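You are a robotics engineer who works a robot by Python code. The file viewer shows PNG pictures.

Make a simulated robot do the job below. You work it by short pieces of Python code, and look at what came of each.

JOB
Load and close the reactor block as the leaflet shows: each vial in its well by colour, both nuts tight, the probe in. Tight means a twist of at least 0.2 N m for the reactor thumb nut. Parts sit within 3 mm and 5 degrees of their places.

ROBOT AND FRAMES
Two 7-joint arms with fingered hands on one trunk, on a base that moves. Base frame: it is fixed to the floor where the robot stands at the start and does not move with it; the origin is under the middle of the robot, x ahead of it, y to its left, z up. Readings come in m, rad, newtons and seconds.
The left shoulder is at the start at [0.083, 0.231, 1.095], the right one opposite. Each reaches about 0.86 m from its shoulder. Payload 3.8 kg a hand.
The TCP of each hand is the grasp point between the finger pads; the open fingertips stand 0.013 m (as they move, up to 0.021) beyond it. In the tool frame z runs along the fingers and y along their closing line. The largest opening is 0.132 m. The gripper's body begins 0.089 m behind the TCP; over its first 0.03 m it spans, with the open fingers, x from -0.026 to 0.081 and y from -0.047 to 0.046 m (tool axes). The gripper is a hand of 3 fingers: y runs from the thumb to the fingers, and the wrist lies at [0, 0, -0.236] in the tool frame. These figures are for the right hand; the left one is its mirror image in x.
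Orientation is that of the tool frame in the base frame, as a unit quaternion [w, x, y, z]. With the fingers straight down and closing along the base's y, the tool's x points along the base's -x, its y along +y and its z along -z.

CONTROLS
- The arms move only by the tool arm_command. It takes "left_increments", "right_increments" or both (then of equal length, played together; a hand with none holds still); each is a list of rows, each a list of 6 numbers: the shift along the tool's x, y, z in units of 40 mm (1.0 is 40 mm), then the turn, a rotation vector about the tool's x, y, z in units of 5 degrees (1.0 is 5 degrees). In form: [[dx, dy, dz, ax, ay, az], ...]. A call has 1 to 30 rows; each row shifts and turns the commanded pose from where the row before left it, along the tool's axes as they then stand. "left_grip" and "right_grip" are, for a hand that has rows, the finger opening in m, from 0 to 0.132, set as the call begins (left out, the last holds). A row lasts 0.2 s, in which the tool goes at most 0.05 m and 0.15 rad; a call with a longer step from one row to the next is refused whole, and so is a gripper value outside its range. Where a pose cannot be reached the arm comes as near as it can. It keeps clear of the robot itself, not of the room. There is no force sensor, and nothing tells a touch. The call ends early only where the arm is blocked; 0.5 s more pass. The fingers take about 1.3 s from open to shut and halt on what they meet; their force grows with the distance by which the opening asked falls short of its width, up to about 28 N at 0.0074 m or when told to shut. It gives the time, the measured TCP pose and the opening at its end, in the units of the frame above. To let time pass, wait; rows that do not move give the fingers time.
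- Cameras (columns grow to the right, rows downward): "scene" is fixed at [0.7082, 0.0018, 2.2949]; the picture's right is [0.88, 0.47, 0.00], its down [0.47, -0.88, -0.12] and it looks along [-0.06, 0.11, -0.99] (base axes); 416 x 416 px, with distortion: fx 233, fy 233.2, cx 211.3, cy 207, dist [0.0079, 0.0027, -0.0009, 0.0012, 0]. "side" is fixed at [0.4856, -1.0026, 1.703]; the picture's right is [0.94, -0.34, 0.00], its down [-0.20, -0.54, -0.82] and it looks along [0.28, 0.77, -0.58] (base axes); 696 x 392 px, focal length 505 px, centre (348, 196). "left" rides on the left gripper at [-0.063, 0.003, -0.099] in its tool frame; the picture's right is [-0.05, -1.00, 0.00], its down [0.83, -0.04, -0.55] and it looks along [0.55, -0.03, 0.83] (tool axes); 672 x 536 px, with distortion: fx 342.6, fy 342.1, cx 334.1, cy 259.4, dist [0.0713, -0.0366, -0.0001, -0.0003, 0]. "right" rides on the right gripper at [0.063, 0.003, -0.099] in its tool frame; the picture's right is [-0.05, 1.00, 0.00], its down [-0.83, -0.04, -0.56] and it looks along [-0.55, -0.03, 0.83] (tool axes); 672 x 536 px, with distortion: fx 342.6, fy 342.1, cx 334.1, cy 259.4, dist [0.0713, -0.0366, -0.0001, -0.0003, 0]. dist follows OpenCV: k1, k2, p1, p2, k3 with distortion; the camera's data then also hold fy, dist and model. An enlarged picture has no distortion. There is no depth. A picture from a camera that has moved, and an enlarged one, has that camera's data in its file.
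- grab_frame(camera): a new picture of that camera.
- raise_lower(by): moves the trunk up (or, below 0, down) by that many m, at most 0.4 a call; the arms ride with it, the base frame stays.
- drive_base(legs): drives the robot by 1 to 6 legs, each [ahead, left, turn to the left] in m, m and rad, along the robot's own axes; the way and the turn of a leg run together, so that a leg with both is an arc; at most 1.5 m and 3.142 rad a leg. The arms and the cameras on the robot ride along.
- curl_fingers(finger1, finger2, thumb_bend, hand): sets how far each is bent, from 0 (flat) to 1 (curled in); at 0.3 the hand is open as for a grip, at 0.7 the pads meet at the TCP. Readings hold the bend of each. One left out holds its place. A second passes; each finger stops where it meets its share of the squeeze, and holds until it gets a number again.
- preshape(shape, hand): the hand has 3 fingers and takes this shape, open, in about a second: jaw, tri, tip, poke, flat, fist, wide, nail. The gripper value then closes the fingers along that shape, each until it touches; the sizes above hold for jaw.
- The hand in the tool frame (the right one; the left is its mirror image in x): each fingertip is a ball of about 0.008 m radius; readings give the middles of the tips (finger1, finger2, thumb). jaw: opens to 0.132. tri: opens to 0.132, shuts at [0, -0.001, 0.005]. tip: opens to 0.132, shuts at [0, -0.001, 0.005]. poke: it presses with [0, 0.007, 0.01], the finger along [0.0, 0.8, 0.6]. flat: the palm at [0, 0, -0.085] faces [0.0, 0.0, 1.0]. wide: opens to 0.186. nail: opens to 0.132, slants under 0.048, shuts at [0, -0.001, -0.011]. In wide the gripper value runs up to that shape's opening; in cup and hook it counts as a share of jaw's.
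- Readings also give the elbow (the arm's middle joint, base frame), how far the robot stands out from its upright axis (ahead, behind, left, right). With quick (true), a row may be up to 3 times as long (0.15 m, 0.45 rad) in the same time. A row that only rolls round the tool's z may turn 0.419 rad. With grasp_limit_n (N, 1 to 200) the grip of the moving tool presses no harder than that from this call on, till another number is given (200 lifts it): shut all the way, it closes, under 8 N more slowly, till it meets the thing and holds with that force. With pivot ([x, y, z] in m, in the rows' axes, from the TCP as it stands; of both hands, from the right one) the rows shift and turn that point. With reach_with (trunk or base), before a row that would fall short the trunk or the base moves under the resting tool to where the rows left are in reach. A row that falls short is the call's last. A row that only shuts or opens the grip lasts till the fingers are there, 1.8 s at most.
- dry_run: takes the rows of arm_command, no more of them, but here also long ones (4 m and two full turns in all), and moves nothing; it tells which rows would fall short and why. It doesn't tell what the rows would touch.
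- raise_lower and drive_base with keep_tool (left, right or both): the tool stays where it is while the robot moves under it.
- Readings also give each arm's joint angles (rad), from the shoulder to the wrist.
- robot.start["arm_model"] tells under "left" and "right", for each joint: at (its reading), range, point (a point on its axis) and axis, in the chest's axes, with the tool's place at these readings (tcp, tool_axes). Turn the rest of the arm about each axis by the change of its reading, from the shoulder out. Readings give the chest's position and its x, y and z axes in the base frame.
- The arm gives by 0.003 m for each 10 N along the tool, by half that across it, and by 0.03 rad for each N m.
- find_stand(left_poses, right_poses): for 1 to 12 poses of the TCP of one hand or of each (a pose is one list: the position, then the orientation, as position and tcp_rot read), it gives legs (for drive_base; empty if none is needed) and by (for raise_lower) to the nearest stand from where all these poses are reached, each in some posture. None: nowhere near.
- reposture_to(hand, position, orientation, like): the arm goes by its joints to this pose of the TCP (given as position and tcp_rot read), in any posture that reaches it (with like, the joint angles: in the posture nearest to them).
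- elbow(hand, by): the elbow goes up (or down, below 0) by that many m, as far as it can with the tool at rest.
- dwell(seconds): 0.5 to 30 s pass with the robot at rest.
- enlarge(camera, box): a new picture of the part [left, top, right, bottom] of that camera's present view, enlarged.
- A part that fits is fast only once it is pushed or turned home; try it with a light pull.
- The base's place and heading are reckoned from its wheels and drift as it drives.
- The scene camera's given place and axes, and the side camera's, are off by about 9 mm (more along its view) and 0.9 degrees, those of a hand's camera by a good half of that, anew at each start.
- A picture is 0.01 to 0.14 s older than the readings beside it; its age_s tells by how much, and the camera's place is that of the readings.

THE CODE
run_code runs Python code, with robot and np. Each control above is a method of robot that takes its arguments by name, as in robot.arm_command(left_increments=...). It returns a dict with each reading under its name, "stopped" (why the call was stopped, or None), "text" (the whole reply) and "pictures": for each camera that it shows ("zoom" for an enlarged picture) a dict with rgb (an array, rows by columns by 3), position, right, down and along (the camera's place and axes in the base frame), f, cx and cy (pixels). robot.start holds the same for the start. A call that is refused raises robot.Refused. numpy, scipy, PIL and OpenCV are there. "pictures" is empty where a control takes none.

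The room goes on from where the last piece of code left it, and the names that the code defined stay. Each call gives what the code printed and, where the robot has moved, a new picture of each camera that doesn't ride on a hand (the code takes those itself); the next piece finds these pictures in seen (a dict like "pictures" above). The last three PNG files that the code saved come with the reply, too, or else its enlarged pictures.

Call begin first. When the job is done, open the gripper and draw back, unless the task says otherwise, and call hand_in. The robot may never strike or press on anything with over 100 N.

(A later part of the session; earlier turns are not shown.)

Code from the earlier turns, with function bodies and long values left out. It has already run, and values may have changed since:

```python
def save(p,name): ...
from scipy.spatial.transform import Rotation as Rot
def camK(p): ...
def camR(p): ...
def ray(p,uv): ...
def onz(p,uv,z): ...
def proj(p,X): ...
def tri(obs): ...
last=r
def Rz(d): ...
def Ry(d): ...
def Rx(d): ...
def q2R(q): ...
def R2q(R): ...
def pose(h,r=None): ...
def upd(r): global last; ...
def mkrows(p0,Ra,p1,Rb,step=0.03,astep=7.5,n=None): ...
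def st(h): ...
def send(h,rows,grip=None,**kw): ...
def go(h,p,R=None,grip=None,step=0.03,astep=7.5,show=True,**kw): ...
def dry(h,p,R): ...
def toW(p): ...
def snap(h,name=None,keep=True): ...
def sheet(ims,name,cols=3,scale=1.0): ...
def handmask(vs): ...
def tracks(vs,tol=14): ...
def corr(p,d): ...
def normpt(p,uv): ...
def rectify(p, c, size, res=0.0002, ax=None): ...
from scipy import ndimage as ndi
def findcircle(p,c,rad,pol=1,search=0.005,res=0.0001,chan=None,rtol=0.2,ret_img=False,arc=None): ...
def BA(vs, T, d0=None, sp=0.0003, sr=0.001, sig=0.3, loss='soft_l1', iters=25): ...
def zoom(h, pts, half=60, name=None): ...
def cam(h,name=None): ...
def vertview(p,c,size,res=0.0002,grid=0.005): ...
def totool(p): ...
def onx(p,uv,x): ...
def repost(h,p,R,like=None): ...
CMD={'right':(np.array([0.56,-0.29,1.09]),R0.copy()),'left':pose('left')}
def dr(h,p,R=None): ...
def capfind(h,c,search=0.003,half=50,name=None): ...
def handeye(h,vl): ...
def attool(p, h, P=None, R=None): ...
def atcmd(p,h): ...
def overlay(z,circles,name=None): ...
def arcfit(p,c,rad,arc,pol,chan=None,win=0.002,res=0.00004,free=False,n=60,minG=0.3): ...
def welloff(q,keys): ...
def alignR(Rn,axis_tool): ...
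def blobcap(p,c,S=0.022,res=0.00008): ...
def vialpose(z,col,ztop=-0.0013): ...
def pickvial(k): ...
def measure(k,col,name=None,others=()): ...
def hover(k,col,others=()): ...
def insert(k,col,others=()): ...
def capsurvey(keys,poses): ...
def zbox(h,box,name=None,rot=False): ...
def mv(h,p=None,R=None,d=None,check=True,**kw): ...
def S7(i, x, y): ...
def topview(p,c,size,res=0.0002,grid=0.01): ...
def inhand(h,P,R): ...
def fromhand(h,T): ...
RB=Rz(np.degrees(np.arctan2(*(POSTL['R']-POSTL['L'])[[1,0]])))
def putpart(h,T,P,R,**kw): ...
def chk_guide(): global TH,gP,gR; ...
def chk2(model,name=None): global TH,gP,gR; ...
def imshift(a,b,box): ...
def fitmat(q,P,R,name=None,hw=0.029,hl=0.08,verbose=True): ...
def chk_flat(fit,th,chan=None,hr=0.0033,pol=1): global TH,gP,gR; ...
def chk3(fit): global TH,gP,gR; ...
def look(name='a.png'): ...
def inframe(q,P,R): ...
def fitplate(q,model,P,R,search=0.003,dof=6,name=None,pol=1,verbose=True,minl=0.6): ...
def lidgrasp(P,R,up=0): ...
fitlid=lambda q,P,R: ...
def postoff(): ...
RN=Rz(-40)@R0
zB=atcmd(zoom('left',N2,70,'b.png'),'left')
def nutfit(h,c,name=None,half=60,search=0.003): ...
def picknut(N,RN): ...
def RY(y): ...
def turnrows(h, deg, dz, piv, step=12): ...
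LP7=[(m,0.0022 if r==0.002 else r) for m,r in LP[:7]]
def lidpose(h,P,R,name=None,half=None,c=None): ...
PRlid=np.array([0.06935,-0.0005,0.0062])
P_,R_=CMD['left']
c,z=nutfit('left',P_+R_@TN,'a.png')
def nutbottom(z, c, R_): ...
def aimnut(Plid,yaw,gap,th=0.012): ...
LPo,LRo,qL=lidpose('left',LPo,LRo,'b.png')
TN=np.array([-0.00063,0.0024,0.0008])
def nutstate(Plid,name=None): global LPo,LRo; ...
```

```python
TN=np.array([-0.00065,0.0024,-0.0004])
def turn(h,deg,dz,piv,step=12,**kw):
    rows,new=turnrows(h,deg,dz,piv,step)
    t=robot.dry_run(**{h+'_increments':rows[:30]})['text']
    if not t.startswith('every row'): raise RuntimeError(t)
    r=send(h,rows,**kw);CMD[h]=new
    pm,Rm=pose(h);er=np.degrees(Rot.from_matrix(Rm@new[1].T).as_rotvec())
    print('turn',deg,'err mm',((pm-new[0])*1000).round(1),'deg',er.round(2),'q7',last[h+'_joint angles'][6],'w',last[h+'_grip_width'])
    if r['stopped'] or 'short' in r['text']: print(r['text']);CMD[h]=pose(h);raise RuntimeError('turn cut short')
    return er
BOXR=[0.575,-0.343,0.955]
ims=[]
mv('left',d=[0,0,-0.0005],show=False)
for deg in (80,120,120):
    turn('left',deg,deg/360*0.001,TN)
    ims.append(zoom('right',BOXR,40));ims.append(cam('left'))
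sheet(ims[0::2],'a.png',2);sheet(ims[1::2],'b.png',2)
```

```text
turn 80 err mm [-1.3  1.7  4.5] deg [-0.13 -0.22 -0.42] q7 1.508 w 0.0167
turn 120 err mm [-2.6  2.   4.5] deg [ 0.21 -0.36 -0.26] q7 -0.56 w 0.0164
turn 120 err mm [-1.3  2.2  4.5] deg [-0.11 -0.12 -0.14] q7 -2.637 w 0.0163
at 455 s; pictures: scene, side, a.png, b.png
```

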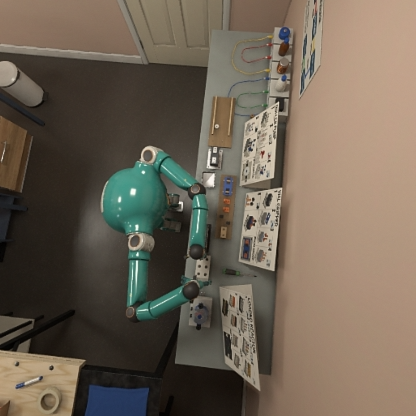

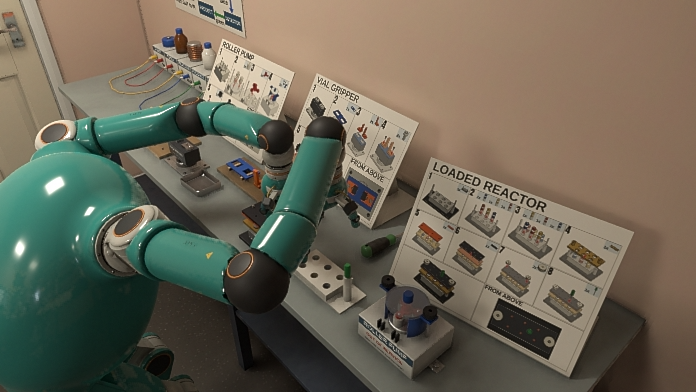

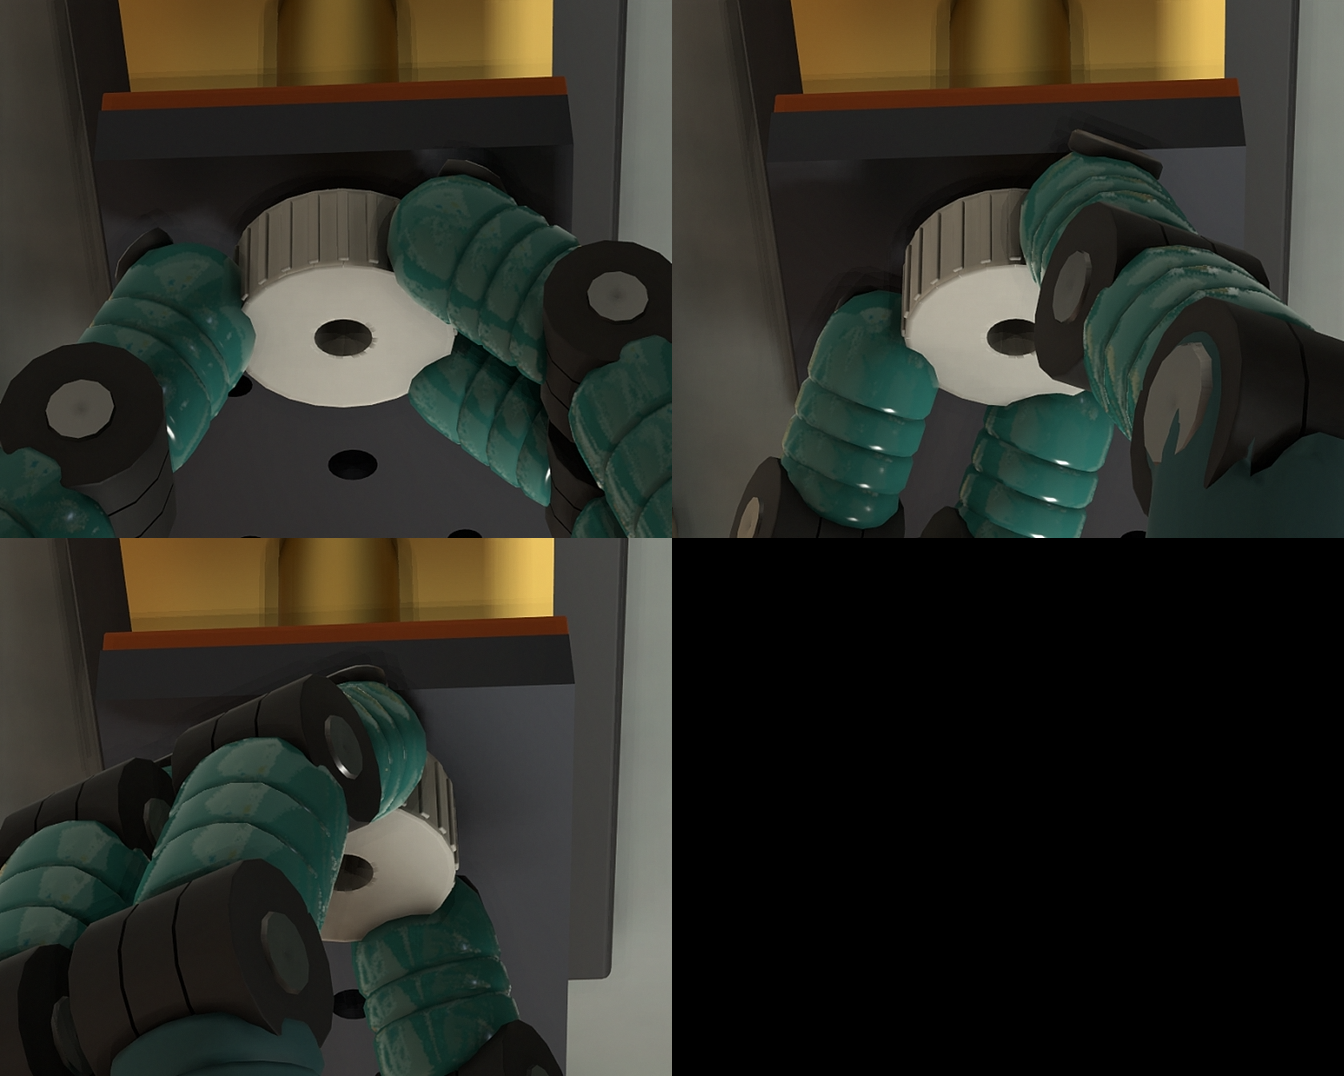

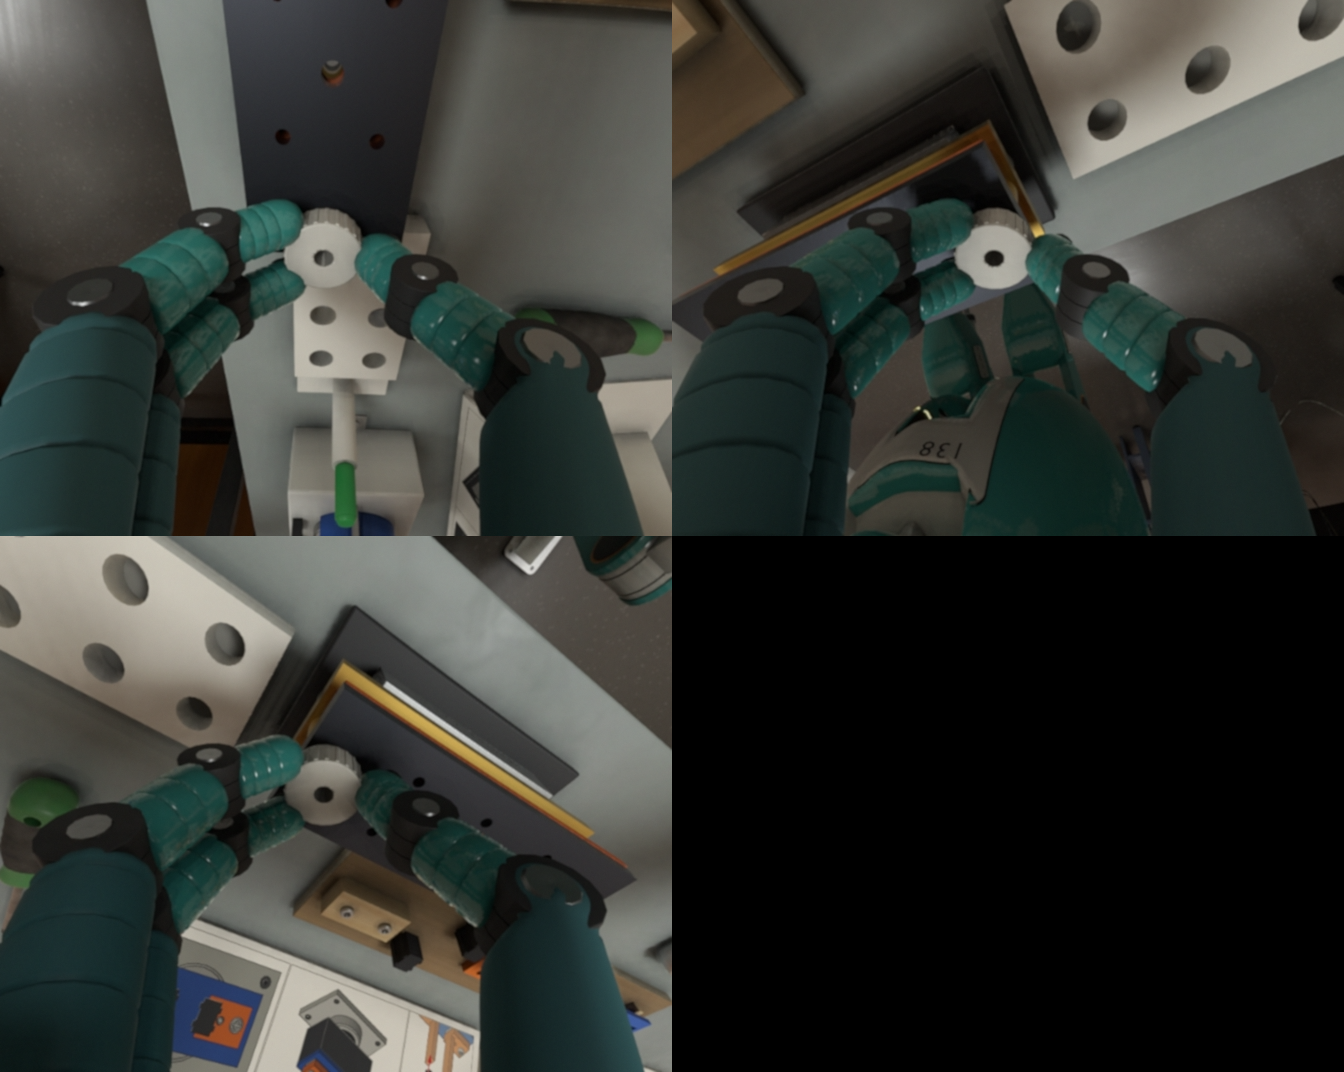

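```python
z0=zoom('right',BOXR,40)
mv('left',d=[0,0,0.0025],step=0.001);z1=zoom('right',BOXR,40)
print('nut',imshift(z0,z1,(380,250,470,360)),'finger',imshift(z0,z1,(100,330,300,500)))
sheet([z0,z1],'a.png',2)
```

```text
l cmd [ 0.5757 -0.3423  0.9619] err mm [-1.4  2.2  2.5] deg [-0.11 -0.01  0.02] w 0.0173 
nut [0.7 0.5] finger [0. 7.]
at 461 s; pictures: scene, side, a.png
```

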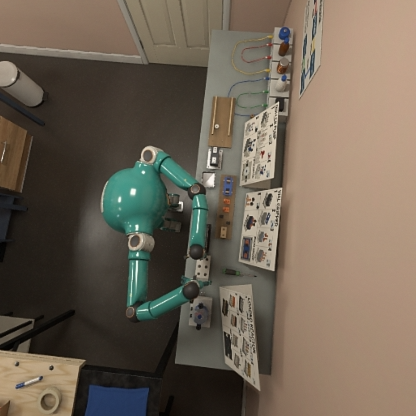

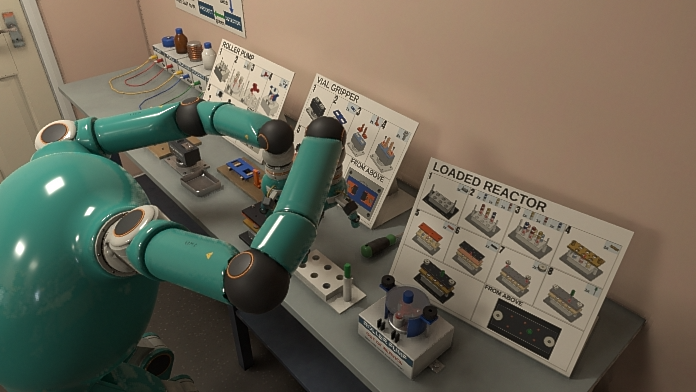

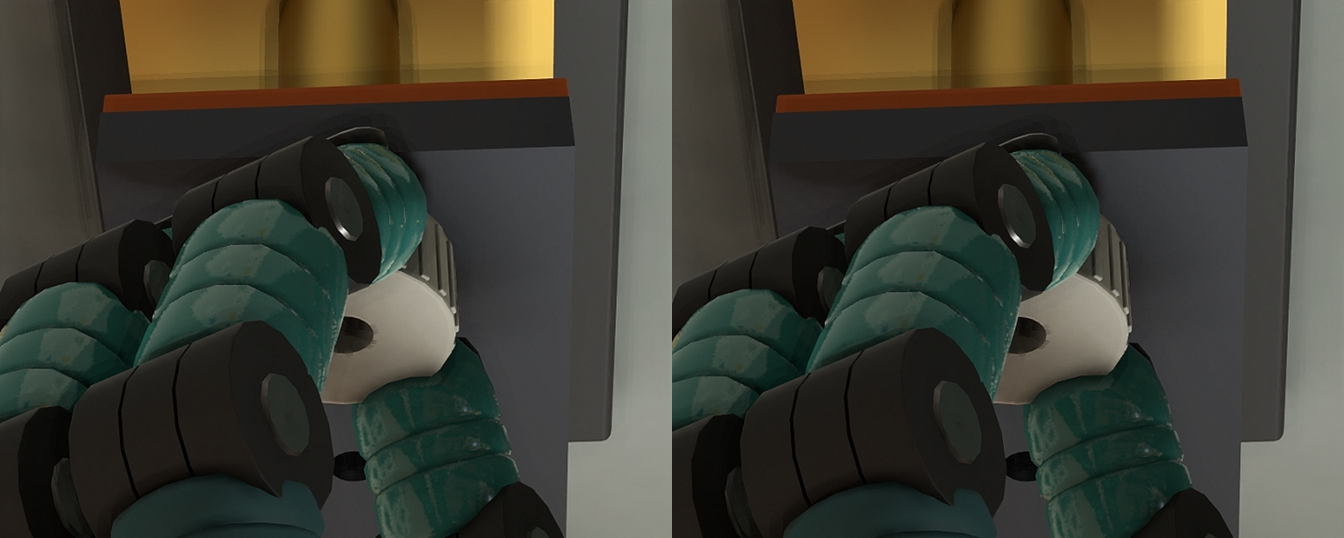

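```python
mv('left',d=[0,0,0.0012]);z2=zoom('right',BOXR,40)
sh=imshift(z0,z2,(380,250,470,360));print('nut',sh,'finger',imshift(z0,z2,(100,330,300,500)))
mv('left',d=[0,0,-0.0025],step=0.001)
if abs(sh[1])<2.5:
    mv('left',grip=0.030)
    turn('left',-240,0,TN,step=20)
    zr=atcmd(zoom('right',BOXR,40,'a.png'),'right');print(last['left_fingertips'])
    turn('left',-80,0,TN,step=20)
    rel=nutstate(PRlid,'b.png')
```

```text
l cmd [ 0.5757 -0.3423  0.9631] err mm [-2.3  0.9  2.7] deg [0.   0.   0.02] w 0.0167 
nut [0.9 1. ] finger [-0.3  9. ]
l cmd [ 0.5757 -0.3423  0.9606] err mm [-2.3  1.1  4.7] deg [-0.11 -0.01  0.02] w 0.0165 
l cmd [ 0.5757 -0.3423  0.9606] err mm [-2.3  1.   5.2] deg [-0.22 -0.13 -0.03] w 0.0293 
turn -240 err mm [-1.5  1.8  4.6] deg [ 0.03 -0.25 -0.01] q7 1.511 w 0.0294
[[-0.0118, 0.0229, 0.0046], [0.0121, 0.023, 0.005], [-0.0002, -0.0243, 0.0048]]
turn -80 err mm [-1.7  1.3  5.1] deg [0.   0.   0.17] q7 2.897 w 0.0294
   cmd z 0.9606 lid z 0.9411 | nut top rel. tip (lid frame) [-0.36 -1.3  13.76] in tool [-2.16  1.29 -0.4 ] r 3.291 lid ypr [-89.96   0.04  -0.12]
at 472 s; pictures: scene, side, a.png, b.png
```

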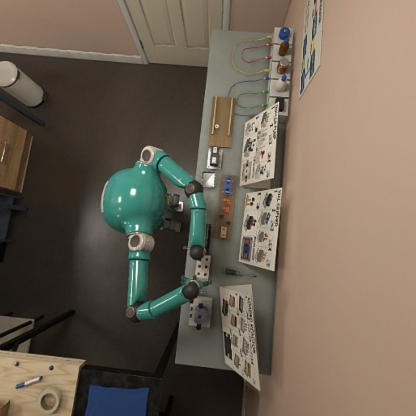

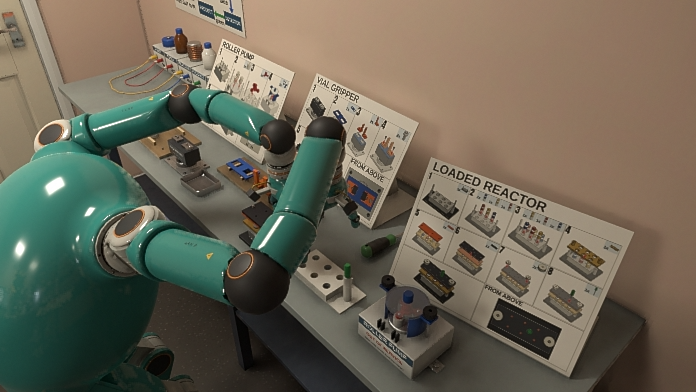

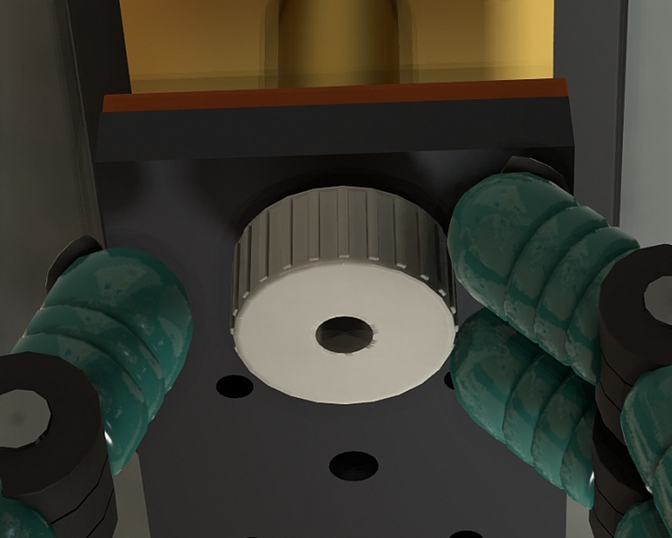

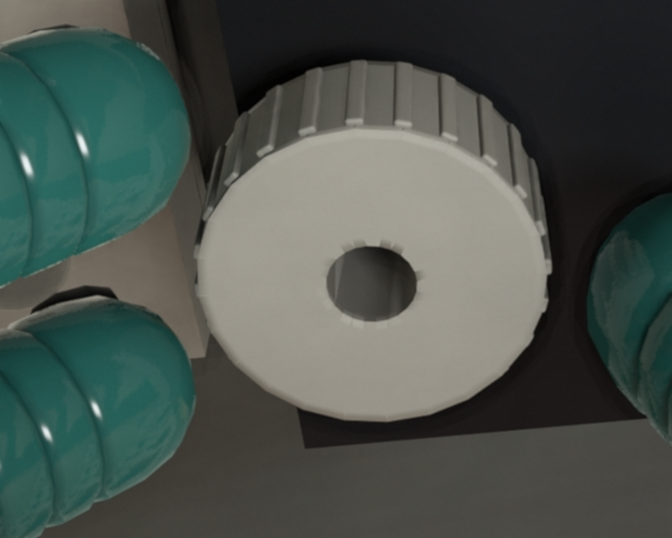

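```python
def nutsize(h='left',guess=None):
    P_,R_=CMD[h];g=P_+R_@(TN if guess is None else guess);z=atcmd(zoom(h,g,60),h)
    f=findcircle(z,g,0.00335,search=0.003,res=0.00005)
    C=z['position']+(f['c']-z['position'])*0.00335/f['r']
    return C,z
def knurl(z,C,a0,span=(-35,45),N=24):
    # phase of the ribs on the side facing the camera, degrees about +z in W
    v=z['position']-C;a=np.degrees(np.arctan2(v[1],v[0]))
    th=np.radians(a+np.linspace(span[0],span[1],400));g=z['rgb'].astype(float).mean(2);s=0
    for dz in np.linspace(0.003,0.008,8):
        uv=proj(z,C+np.c_[0.0132*np.cos(th),0.0132*np.sin(th),-dz+0*th]);s=s+ndi.map_coordinates(g,[uv[:,1],uv[:,0]],order=1)
    s=s/ndi.gaussian_filter1d(s,40)-1;w=np.hanning(len(s))
    c=np.sum(w*s*np.exp(1j*N*(th-np.radians(a0))));return np.degrees(np.angle(c))/N,abs(c)/w.sum()
def yawof(h): return np.degrees(np.arctan2(-CMD[h][1][1,0],-CMD[h][1][0,0]))
def nutheight(box,axis,z0):
    zr=atcmd(zoom('right',box,40),'right');f=findcircle(zr,[axis[0],axis[1],z0],0.00335,search=0.003,res=0.00005)
    o,v=ray(zr,f['uv']);t=(axis[1]-o[1])/v[1];return (o+t*v),zr,f
AXR=np.array([0.5753,-0.3424]);zR=0.9645
def stroke(box,axis,z0,force=6,deg=320,ztool=0.0008):
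    C,z=nutsize();P_,R_=CMD['left'];want=np.array([-0.0005,0.0023,ztool]);e=C-(P_+R_@want)
    print('nut in tool',(R_.T@(C-P_)*1000).round(2))
    mv('left',d=e*0.7,show=False)
    mv('left',grip=0.0,grasp_limit_n=force,show=False);mv('left',n=1,show=False)
    C,z=nutsize();P_,R_=CMD['left'];piv=R_.T@(C-P_);k0=knurl(z,C,yawof('left'))
    turn('left',deg,deg/360*0.001,piv,step=14)
    C,z1=nutsize();k1=knurl(z1,C,yawof('left'))
    mv('left',grip=0.030,show=False)
    turn('left',-(deg-80),0,piv,step=20)
    H,zr,f=nutheight(box,axis,z0)
    turn('left',-80,0,piv,step=20)
    print('piv',(piv*1000).round(2),'knurl',np.round(k0,2),np.round(k1,2),'TOP',H,round(f['inl'],2))
    return H[2],zr
H,_,_=nutheight(BOXR,AXR,zR) if 0 else (None,None,None)
f=findcircle(zr,[AXR[0],AXR[1],zR],0.00335,search=0.003,res=0.00005);o,v=ray(zr,f['uv']);print('start',o+(AXR[1]-o[1])/v[1]*v)
ims=[]
for i in range(3):
    zR,zr=stroke(BOXR,AXR,zR);ims.append(zr)
sheet(ims,'a.png',2)
```

```text
start [ 0.5753 -0.3424  0.9623]
nut in tool [-1.07  1.28  1.25]
turn 320 err mm [-0.7  1.2  4.6] deg [-0.11 -0.01 -0.03] q7 -2.635 w 0.0175
turn -240 err mm [-0.8  1.2  5. ] deg [ 0.16 -0.03  0.24] q7 1.515 w 0.0286
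turn -80 err mm [-0.7  1.6  5.3] deg [ 0.08 -0.14  0.06] q7 2.908 w 0.0286
piv [-0.24  2.54  1.31] knurl [5.17 0.04] [-7.25  0.04] TOP [ 0.5754 -0.3424  0.9613] 0.97
nut in tool [-0.11  2.3   2.31]
turn 320 err mm [-1.8  1.4  5.8] deg [ 0.24 -0.21  0.12] q7 -2.635 w 0.0151
turn -240 err mm [-2.7  1.   4.9] deg [ 0.19 -0.29  0.34] q7 1.522 w 0.0312
turn -80 err mm [-1.4  1.9  7.1] deg [ 0.05 -0.25  0.28] q7 2.911 w 0.0312
piv [-0.3   2.37  0.62] knurl [0.41 0.04] [1.25 0.01] TOP [ 0.5754 -0.3424  0.9606] 0.99
nut in tool [-0.32  1.84  2.  ]
turn 320 err mm [-2.   0.3  5. ] deg [-0.23 -0.02  0.27] q7 -2.634 w 0.0181
turn -240 err mm [-1.7  2.7  5.3] deg [-0.03 -0.16  0.24] q7 1.527 w 0.0287
turn -80 err mm [-2.9  1.2  6.8] deg [ 0.11 -0.03  0.06] q7 2.915 w 0.0287
piv [0.19 2.2  0.81] knurl [-5.07  0.05] [-3.55  0.03] TOP [ 0.5754 -0.3424  0.9596] 0.99
at 511 s; pictures: scene, side, a.png
```

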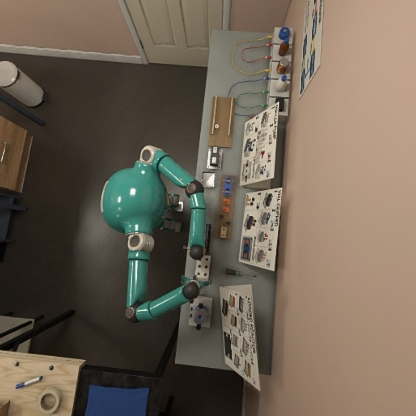

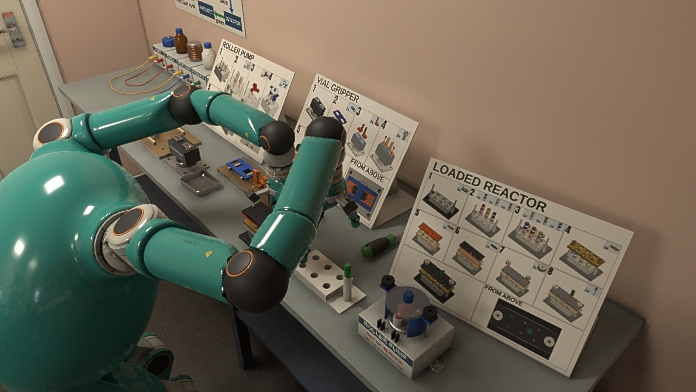

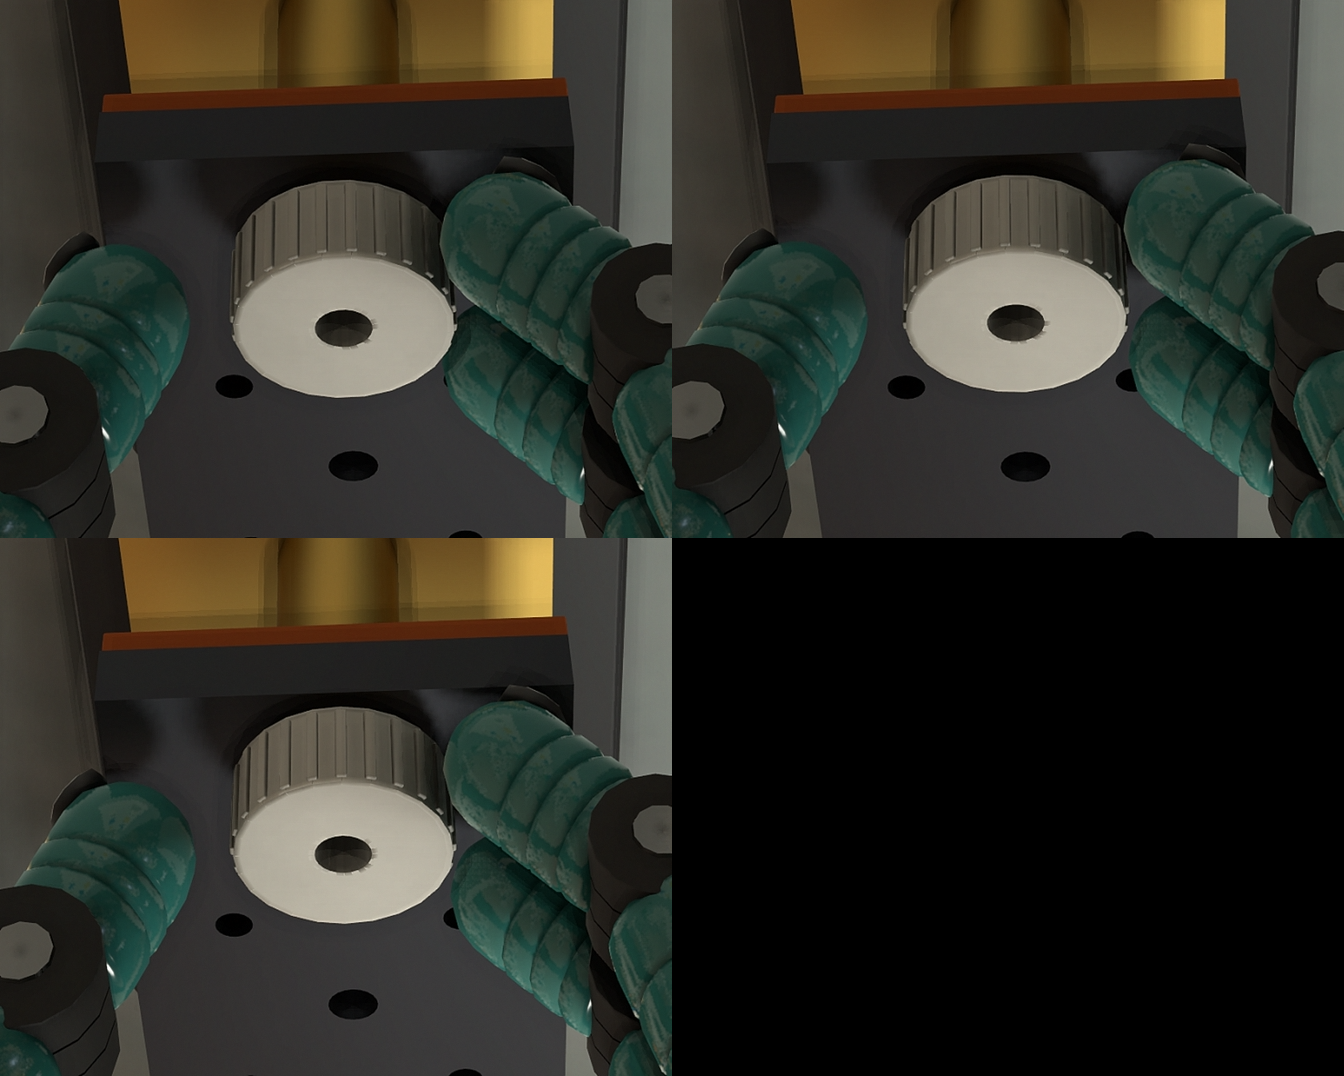

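```python
ims=[]
for i in range(4):
    z1_,zr=stroke(BOXR,AXR,zR,ztool=0.001);ims.append(zr);dzz=zR-z1_;zR=z1_;print('== sank',dzz*1000)
    if dzz<0.0006: break
sheet(ims,'a.png',2)
```

```text
nut in tool [0.58 2.29 1.48]
turn 320 err mm [0.1 1.  7.7] deg [-0.33 -0.25  0.53] q7 -2.628 w 0.0172
turn -240 err mm [-0.4  0.4  7.4] deg [0.  0.  0.4] q7 1.525 w 0.0305
turn -80 err mm [-1.7  1.5  7.7] deg [ 0.11 -0.03  0.28] q7 2.918 w 0.0305
piv [-0.33  2.04  1.21] knurl [5.66 0.04] [4.18 0.03] TOP [ 0.5754 -0.3424  0.9591] 0.97
== sank 0.546327845059702
at 524 s; pictures: scene, side, a.png
```

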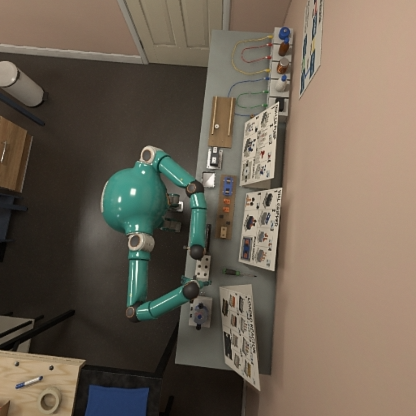

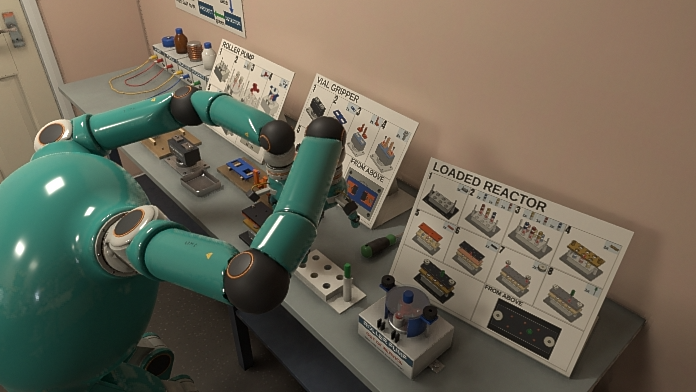

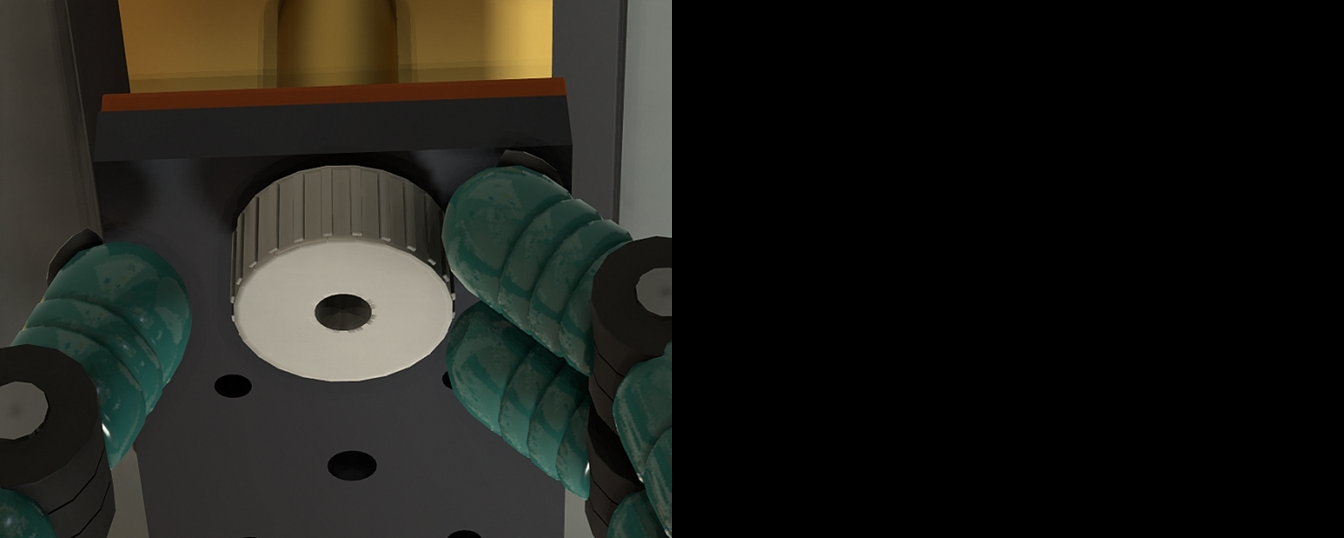

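```python
mv('left',d=[0,0,0.03],step=0.01,grip=0.034)
def rezero(h,moves):
    es=[];rs=[]
    for kw in moves:
        mv(h,show=False,**kw);mv(h,n=1,show=False);pm,Rm=pose(h);es.append(pm-CMD[h][0]);rs.append(Rot.from_matrix(CMD[h][1].T@Rm).as_rotvec())
    print('err',np.round(np.array(es)*1000,1).tolist(),np.degrees(np.mean(rs,0)))
    CMD[h]=(CMD[h][0]+np.mean(es,0),CMD[h][1]@Rot.from_rotvec(np.mean(rs,0)).as_matrix())
rezero('left',[dict(p=[0.575,-0.28,1.01],R=RY(130)),dict(p=[0.58,-0.15,1.02],R=RY(90)),dict(p=[0.59,0.10,1.02],R=RY(60)),dict(p=[0.60,0.30,1.02],R=RY(10))])
RN=RY(-15)
N1=np.array([0.5946,0.4378,0.888])
mv('left',N1+[0,0,0.10],RN);mv('left',N1+[0,0,0.03],RN,step=0.02);mv('left',n=1)
TN=np.array([0,0,0.03]);C,z=nutsize();print(C);save(z,'a.png');p=cam('left','b.png')
```

```text
l cmd [ 0.5784 -0.3416  0.9845] err mm [-3.2  1.6  7.7] deg [-0.03 -0.11  0.17] w 0.0346 
err [[-3.1, 1.0, 8.0], [-3.2, 1.7, 7.9], [-5.4, 0.4, 8.3], [-5.4, 1.9, 9.2]] [ 0.1375  0.0738 -0.3081]
l cmd [0.5946 0.4378 0.988 ] err mm [ 0.2 -0.3 -0.7] deg [-0.11  0.04 -0.12] w 0.0346 
l cmd [0.5946 0.4378 0.918 ] err mm [ 0.6  0.4 -1.1] deg [-0.15 -0.07  0.11] w 0.0346 
l cmd [0.5946 0.4378 0.918 ] err mm [ 0.4  0.3 -0.9] deg [-0.15 -0.07  0.11] w 0.0346 
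[0.5937 0.438  0.8894]
at 537 s; pictures: scene, side, a.png, b.png
```

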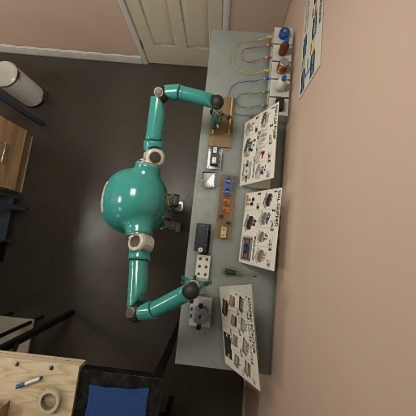

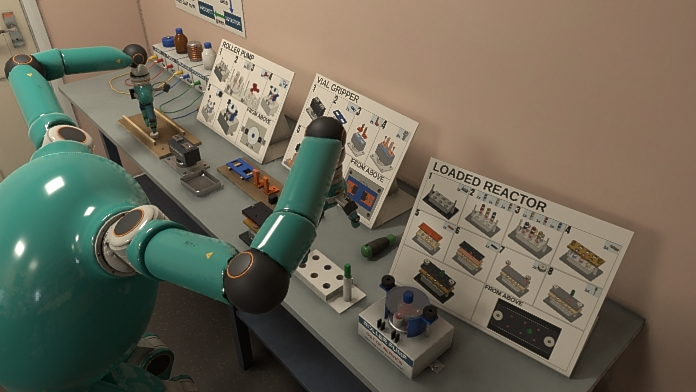

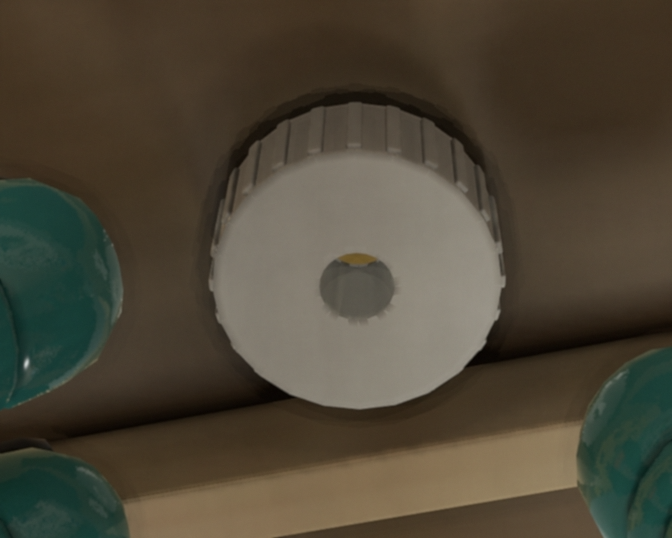

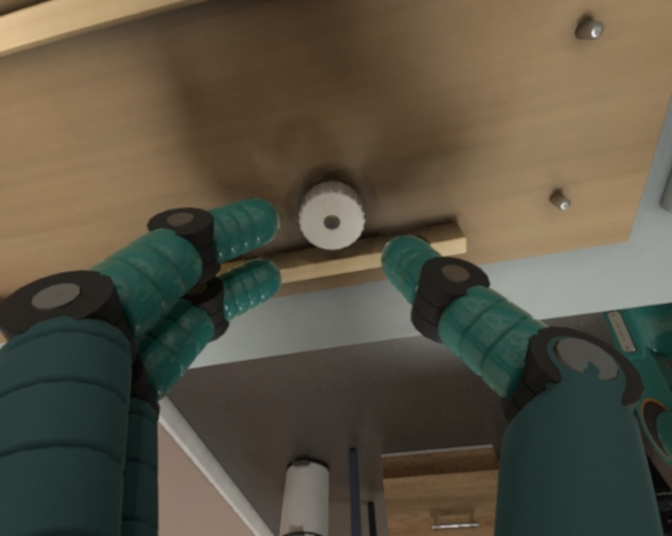

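```python
TN=picknut(C,RN)
C,z=nutsize();P_,R_=CMD['left'];TN=R_.T@(C-P_);print('TN',TN*1000)
assert 0.013<last['left_grip_width']<0.02
mv('left',[0.60,0.40,1.01],RY(0),show=False)
mv('left',[0.59,0.10,1.03],RY(90),show=False)
mv('left',[0.575,-0.15,1.02],RY(150),show=False)
PL_=np.array([0.5750,-0.2035,0.952])
mv('left',PL_+[0,0,0.0135+0.035]-RY(150)@TN,RY(150));mv('left',n=1);st('left')
p=cam('left');zl=atcmd(zoom('left',PL_+[0,0,0.015],70,'b.png'),'left')
LPo,LRo,qL=lidpose('left',np.array([0.5752,-0.2735,0.9455]),RB,'a.png')
```

```text
nut in tool [ 0.9419 -0.0232 28.5733] r 3.338 0.97 12.9 by size [ 1.1724 -0.0295 29.0069]
l cmd [0.5932 0.4362 0.8974] err mm [ 1.   0.3 -1.6] deg [-0.15 -0.07  0.11] w 0.031 
nut in tool [0.3894 1.6906 8.    ] r 3.365 0.92 12.94 by size [0.1115 1.6909 7.5614]
l cmd [0.593  0.4361 0.8907] err mm [-0.   0.5 -0.3] deg [-0.15 -0.07  0.11] w 0.0312 
nut in tool [-0.1208  1.5716  1.3   ] r 3.346 0.94 12.87 by size [-0.0537  1.5714  1.3997]
l cmd [0.593  0.4361 0.8907] err mm [ 0.1  0.5 -0. ] deg [-0.15 -0.07  0.11] w 0.0187 
l cmd [0.593  0.4361 0.8907] err mm [ 0.1  0.5 -0.1] deg [-0.15 -0.07  0.11] w 0.0177 
[[-0.0121, 0.0171, 0.0042], [0.0123, 0.0165, 0.0049], [-0.0003, -0.017, 0.004]]
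nut in tool [0.5216 2.153  1.3   ] r 3.355 0.92 12.84 by size [0.4199 2.1524 1.1504]
l cmd [0.593  0.4361 0.9147] err mm [0.9 0.6 0.3] deg [-0.15 -0.07  0.11] w 0.0177 
nut in tool [0.5274 2.1479 1.3   ] r 3.369 0.9 12.91 by size [0.1681 2.1458 0.7714]
TN [0.2042 2.1436 0.8289]
l cmd [ 0.5759 -0.2015  1.0013] err mm [-0.5 -0.6 -0.7] deg [ 0.   -0.26 -0.14] w 0.0173 
l cmd [ 0.5759 -0.2015  1.0013] err mm [-0.8 -0.7 -0.8] deg [ 0.   -0.26 -0.03] w 0.0173 
left p [ 0.5751 -0.2022  1.0005] yaw,pitch,roll [149.97  -0.26   0.  ] w 0.0173 q [2.396, 0.504, -1.292, 1.621, -1.192, 1.618, 2.709] t 549.6
fit 1 pts rms px 0.0 P [ 0.5773 -0.2743  0.9464] ypr [-89.92   0.    -0.  ]
at 550 s; pictures: scene, side, b.png, a.png
```

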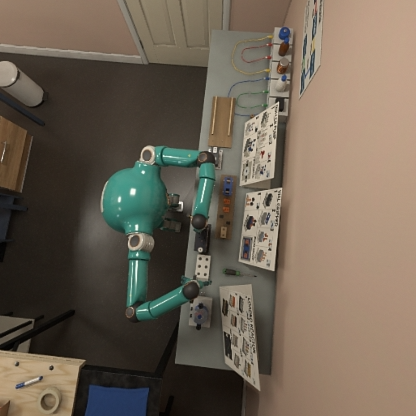

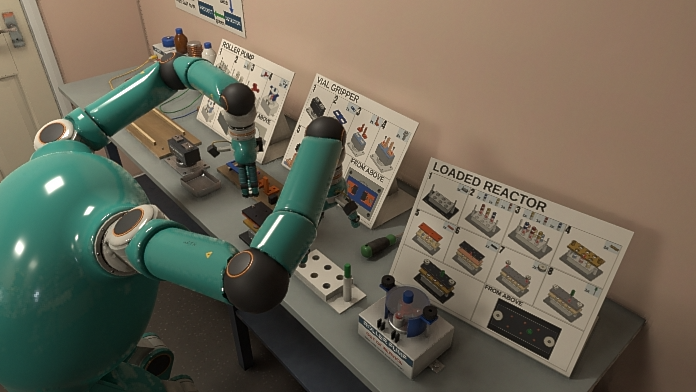

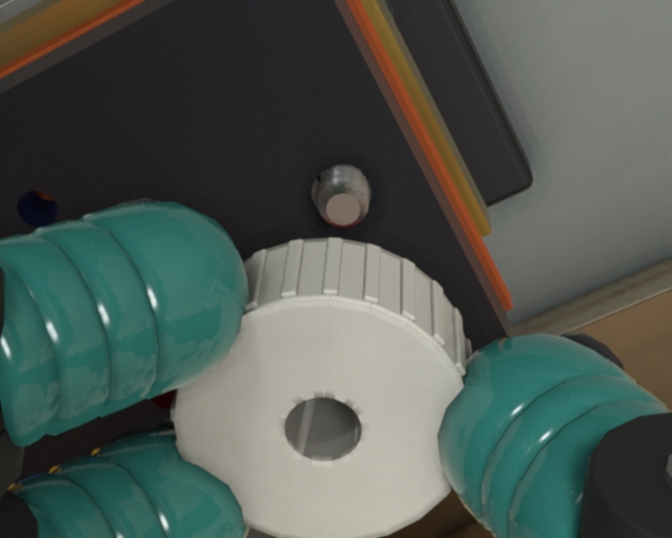

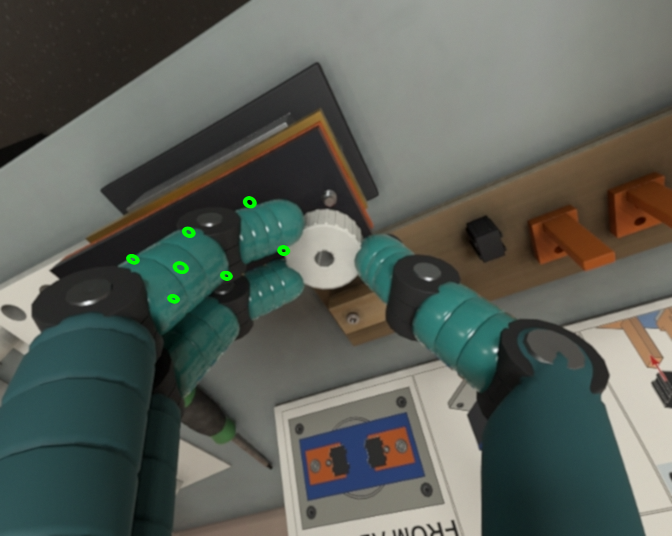

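```python
def tipfind(z,c,search=0.003):
    best=None
    for pol in (1,-1):
        f=findcircle(z,c,0.00197,pol=pol,search=search,res=0.00004,rtol=0.12)
        if f and abs(f['r']-0.00197)<0.00012 and (best is None or f['inl']>best['inl']): best=f
    return best
obs=[];ims=[]
for k in range(4):
    if k: turn('left',90,0,TN,step=15);mv('left',n=1,show=False)
    z=atcmd(zoom('left',PL_+[0,0,0.005],50),'left');f=tipfind(z,PL_)
    if f:
        print(f['c'],f['inl'],f['r']);ims.append(overlay(z,[(f['c'],f['r'],(255,0,255))]))
        if f['inl']>0.6: obs.append((z,f['uv']))
    else: ims.append(z['rgb'])
    if k==2:
        pass
TIPL,e=tri(obs);print(TIPL,e)
LPo,LRo,qL=lidpose('left',np.array([0.5760,-0.2738,0.946]),RB);print('tip in lid',LRo.T@(TIPL-LPo))
sheet(ims,'a.png',2,0.8)
turn('left',-210,0,TN,step=15)
BOXL=[0.575,-0.203,0.955]
zr=atcmd(zoom('right',BOXL,35,'b.png'),'right');g=tipfind(zr,[0.5752,-0.2025,0.951]);print(g)
```

```text
[ 0.5767 -0.2035  0.952 ] 0.8888888888888888 0.0020088814977467944
turn 90 err mm [-1.1 -0.2 -0.7] deg [ 0.07 -0.22 -0.05] q7 1.175 w 0.0173
[ 0.5767 -0.2006  0.952 ] 0.5972222222222222 0.001952402431075937
turn 90 err mm [ 0.5 -1.1 -1.5] deg [ 0.05 -0.41  0.09] q7 -0.386 w 0.0176
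[ 0.5746 -0.2023  0.952 ] 1.0 0.0020342203469375826
turn 90 err mm [-0.1 -1.  -1.2] deg [ 0.04 -0.11  0.11] q7 -1.955 w 0.0176
[ 0.5757 -0.2025  0.952 ] 1.0 0.0020030491687038883
[ 0.5755 -0.203   0.9542] [0.00036807706364320975, 0.00018637313240081553, 0.00043180452047837247]
fit 3 pts rms px 0.0 P [ 0.5765 -0.2737  0.9461] ypr [-89.71   0.73  -0.89] 
tip in lid [-0.0707 -0.0007  0.0071]
turn -210 err mm [-1.5  0.7 -1.9] deg [-0.03 -0.16 -0.08] q7 1.51 w 0.0176
{'c': array([ 0.5751, -0.2023,  0.951 ]), 'r': np.float64(0.0019877578682987), 'rms': 3.9168430322205476e-05, 'inl': np.float64(0.9444444444444444), 'uv': array([345.2501, 256.9832])}
at 559 s; pictures: scene, side, a.png, b.png
```

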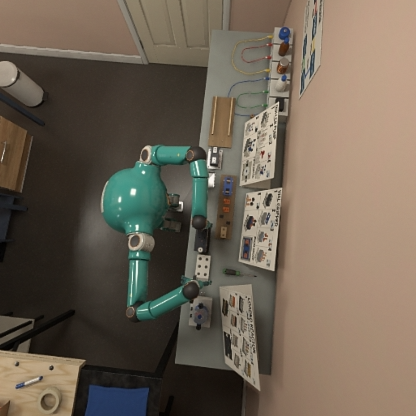

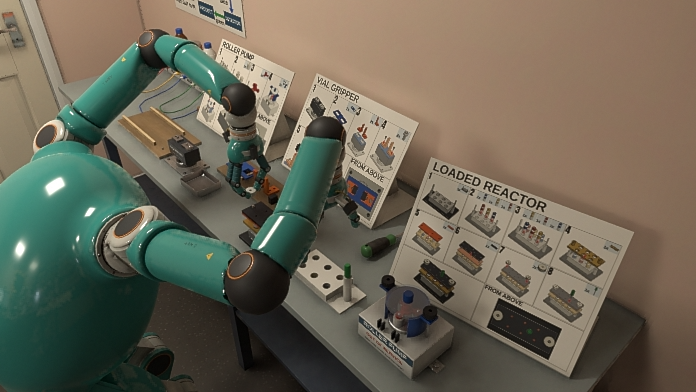

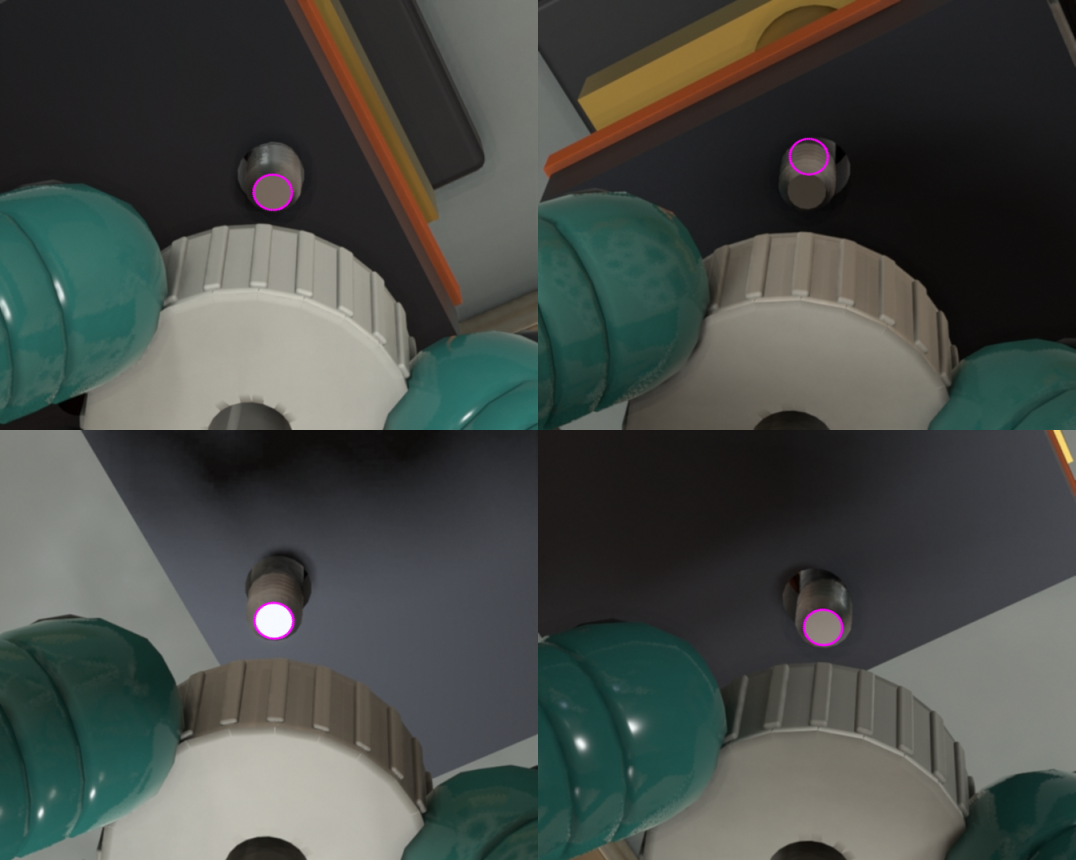

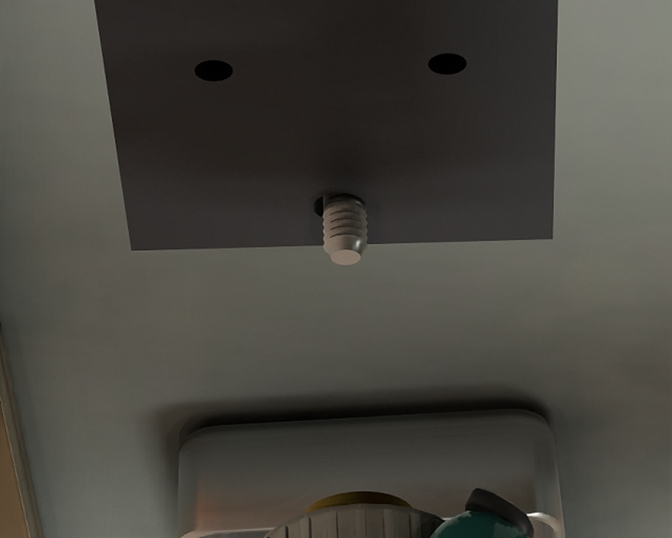

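```python
TIPL=np.array([0.5755,-0.2030,0.9538])
C,z=nutsize();P_,R_=CMD['left'];TN=R_.T@(C-P_);print('TN',TN*1000)
mv('left',TIPL+[0,0,0.0135+0.003]-RY(90)@TN,RY(90),step=0.008);mv('left',n=1)
AXL=np.array([0.5751,-0.2023])
H,zr,f=nutheight(BOXL,AXL,0.951+0.0165);print(H,f['inl'],f['r']);save(zr,'a.png')
zr=zoom('right',[0.575,-0.203,0.957],22,'b.png')
```

```text
TN [0.7551 2.2568 1.8004]
l cmd [ 0.5778 -0.2022  0.9721] err mm [-0.6 -0.4 -1.7] deg [ 0.03 -0.25 -0.08] w 0.0176 
l cmd [ 0.5778 -0.2022  0.9721] err mm [-0.6 -0.5 -1.6] deg [-0.03 -0.16 -0.08] w 0.0176 
[ 0.5745 -0.2023  0.9692] 1.0 0.0034380039761458215
at 560 s; pictures: scene, side, a.png, b.png
```

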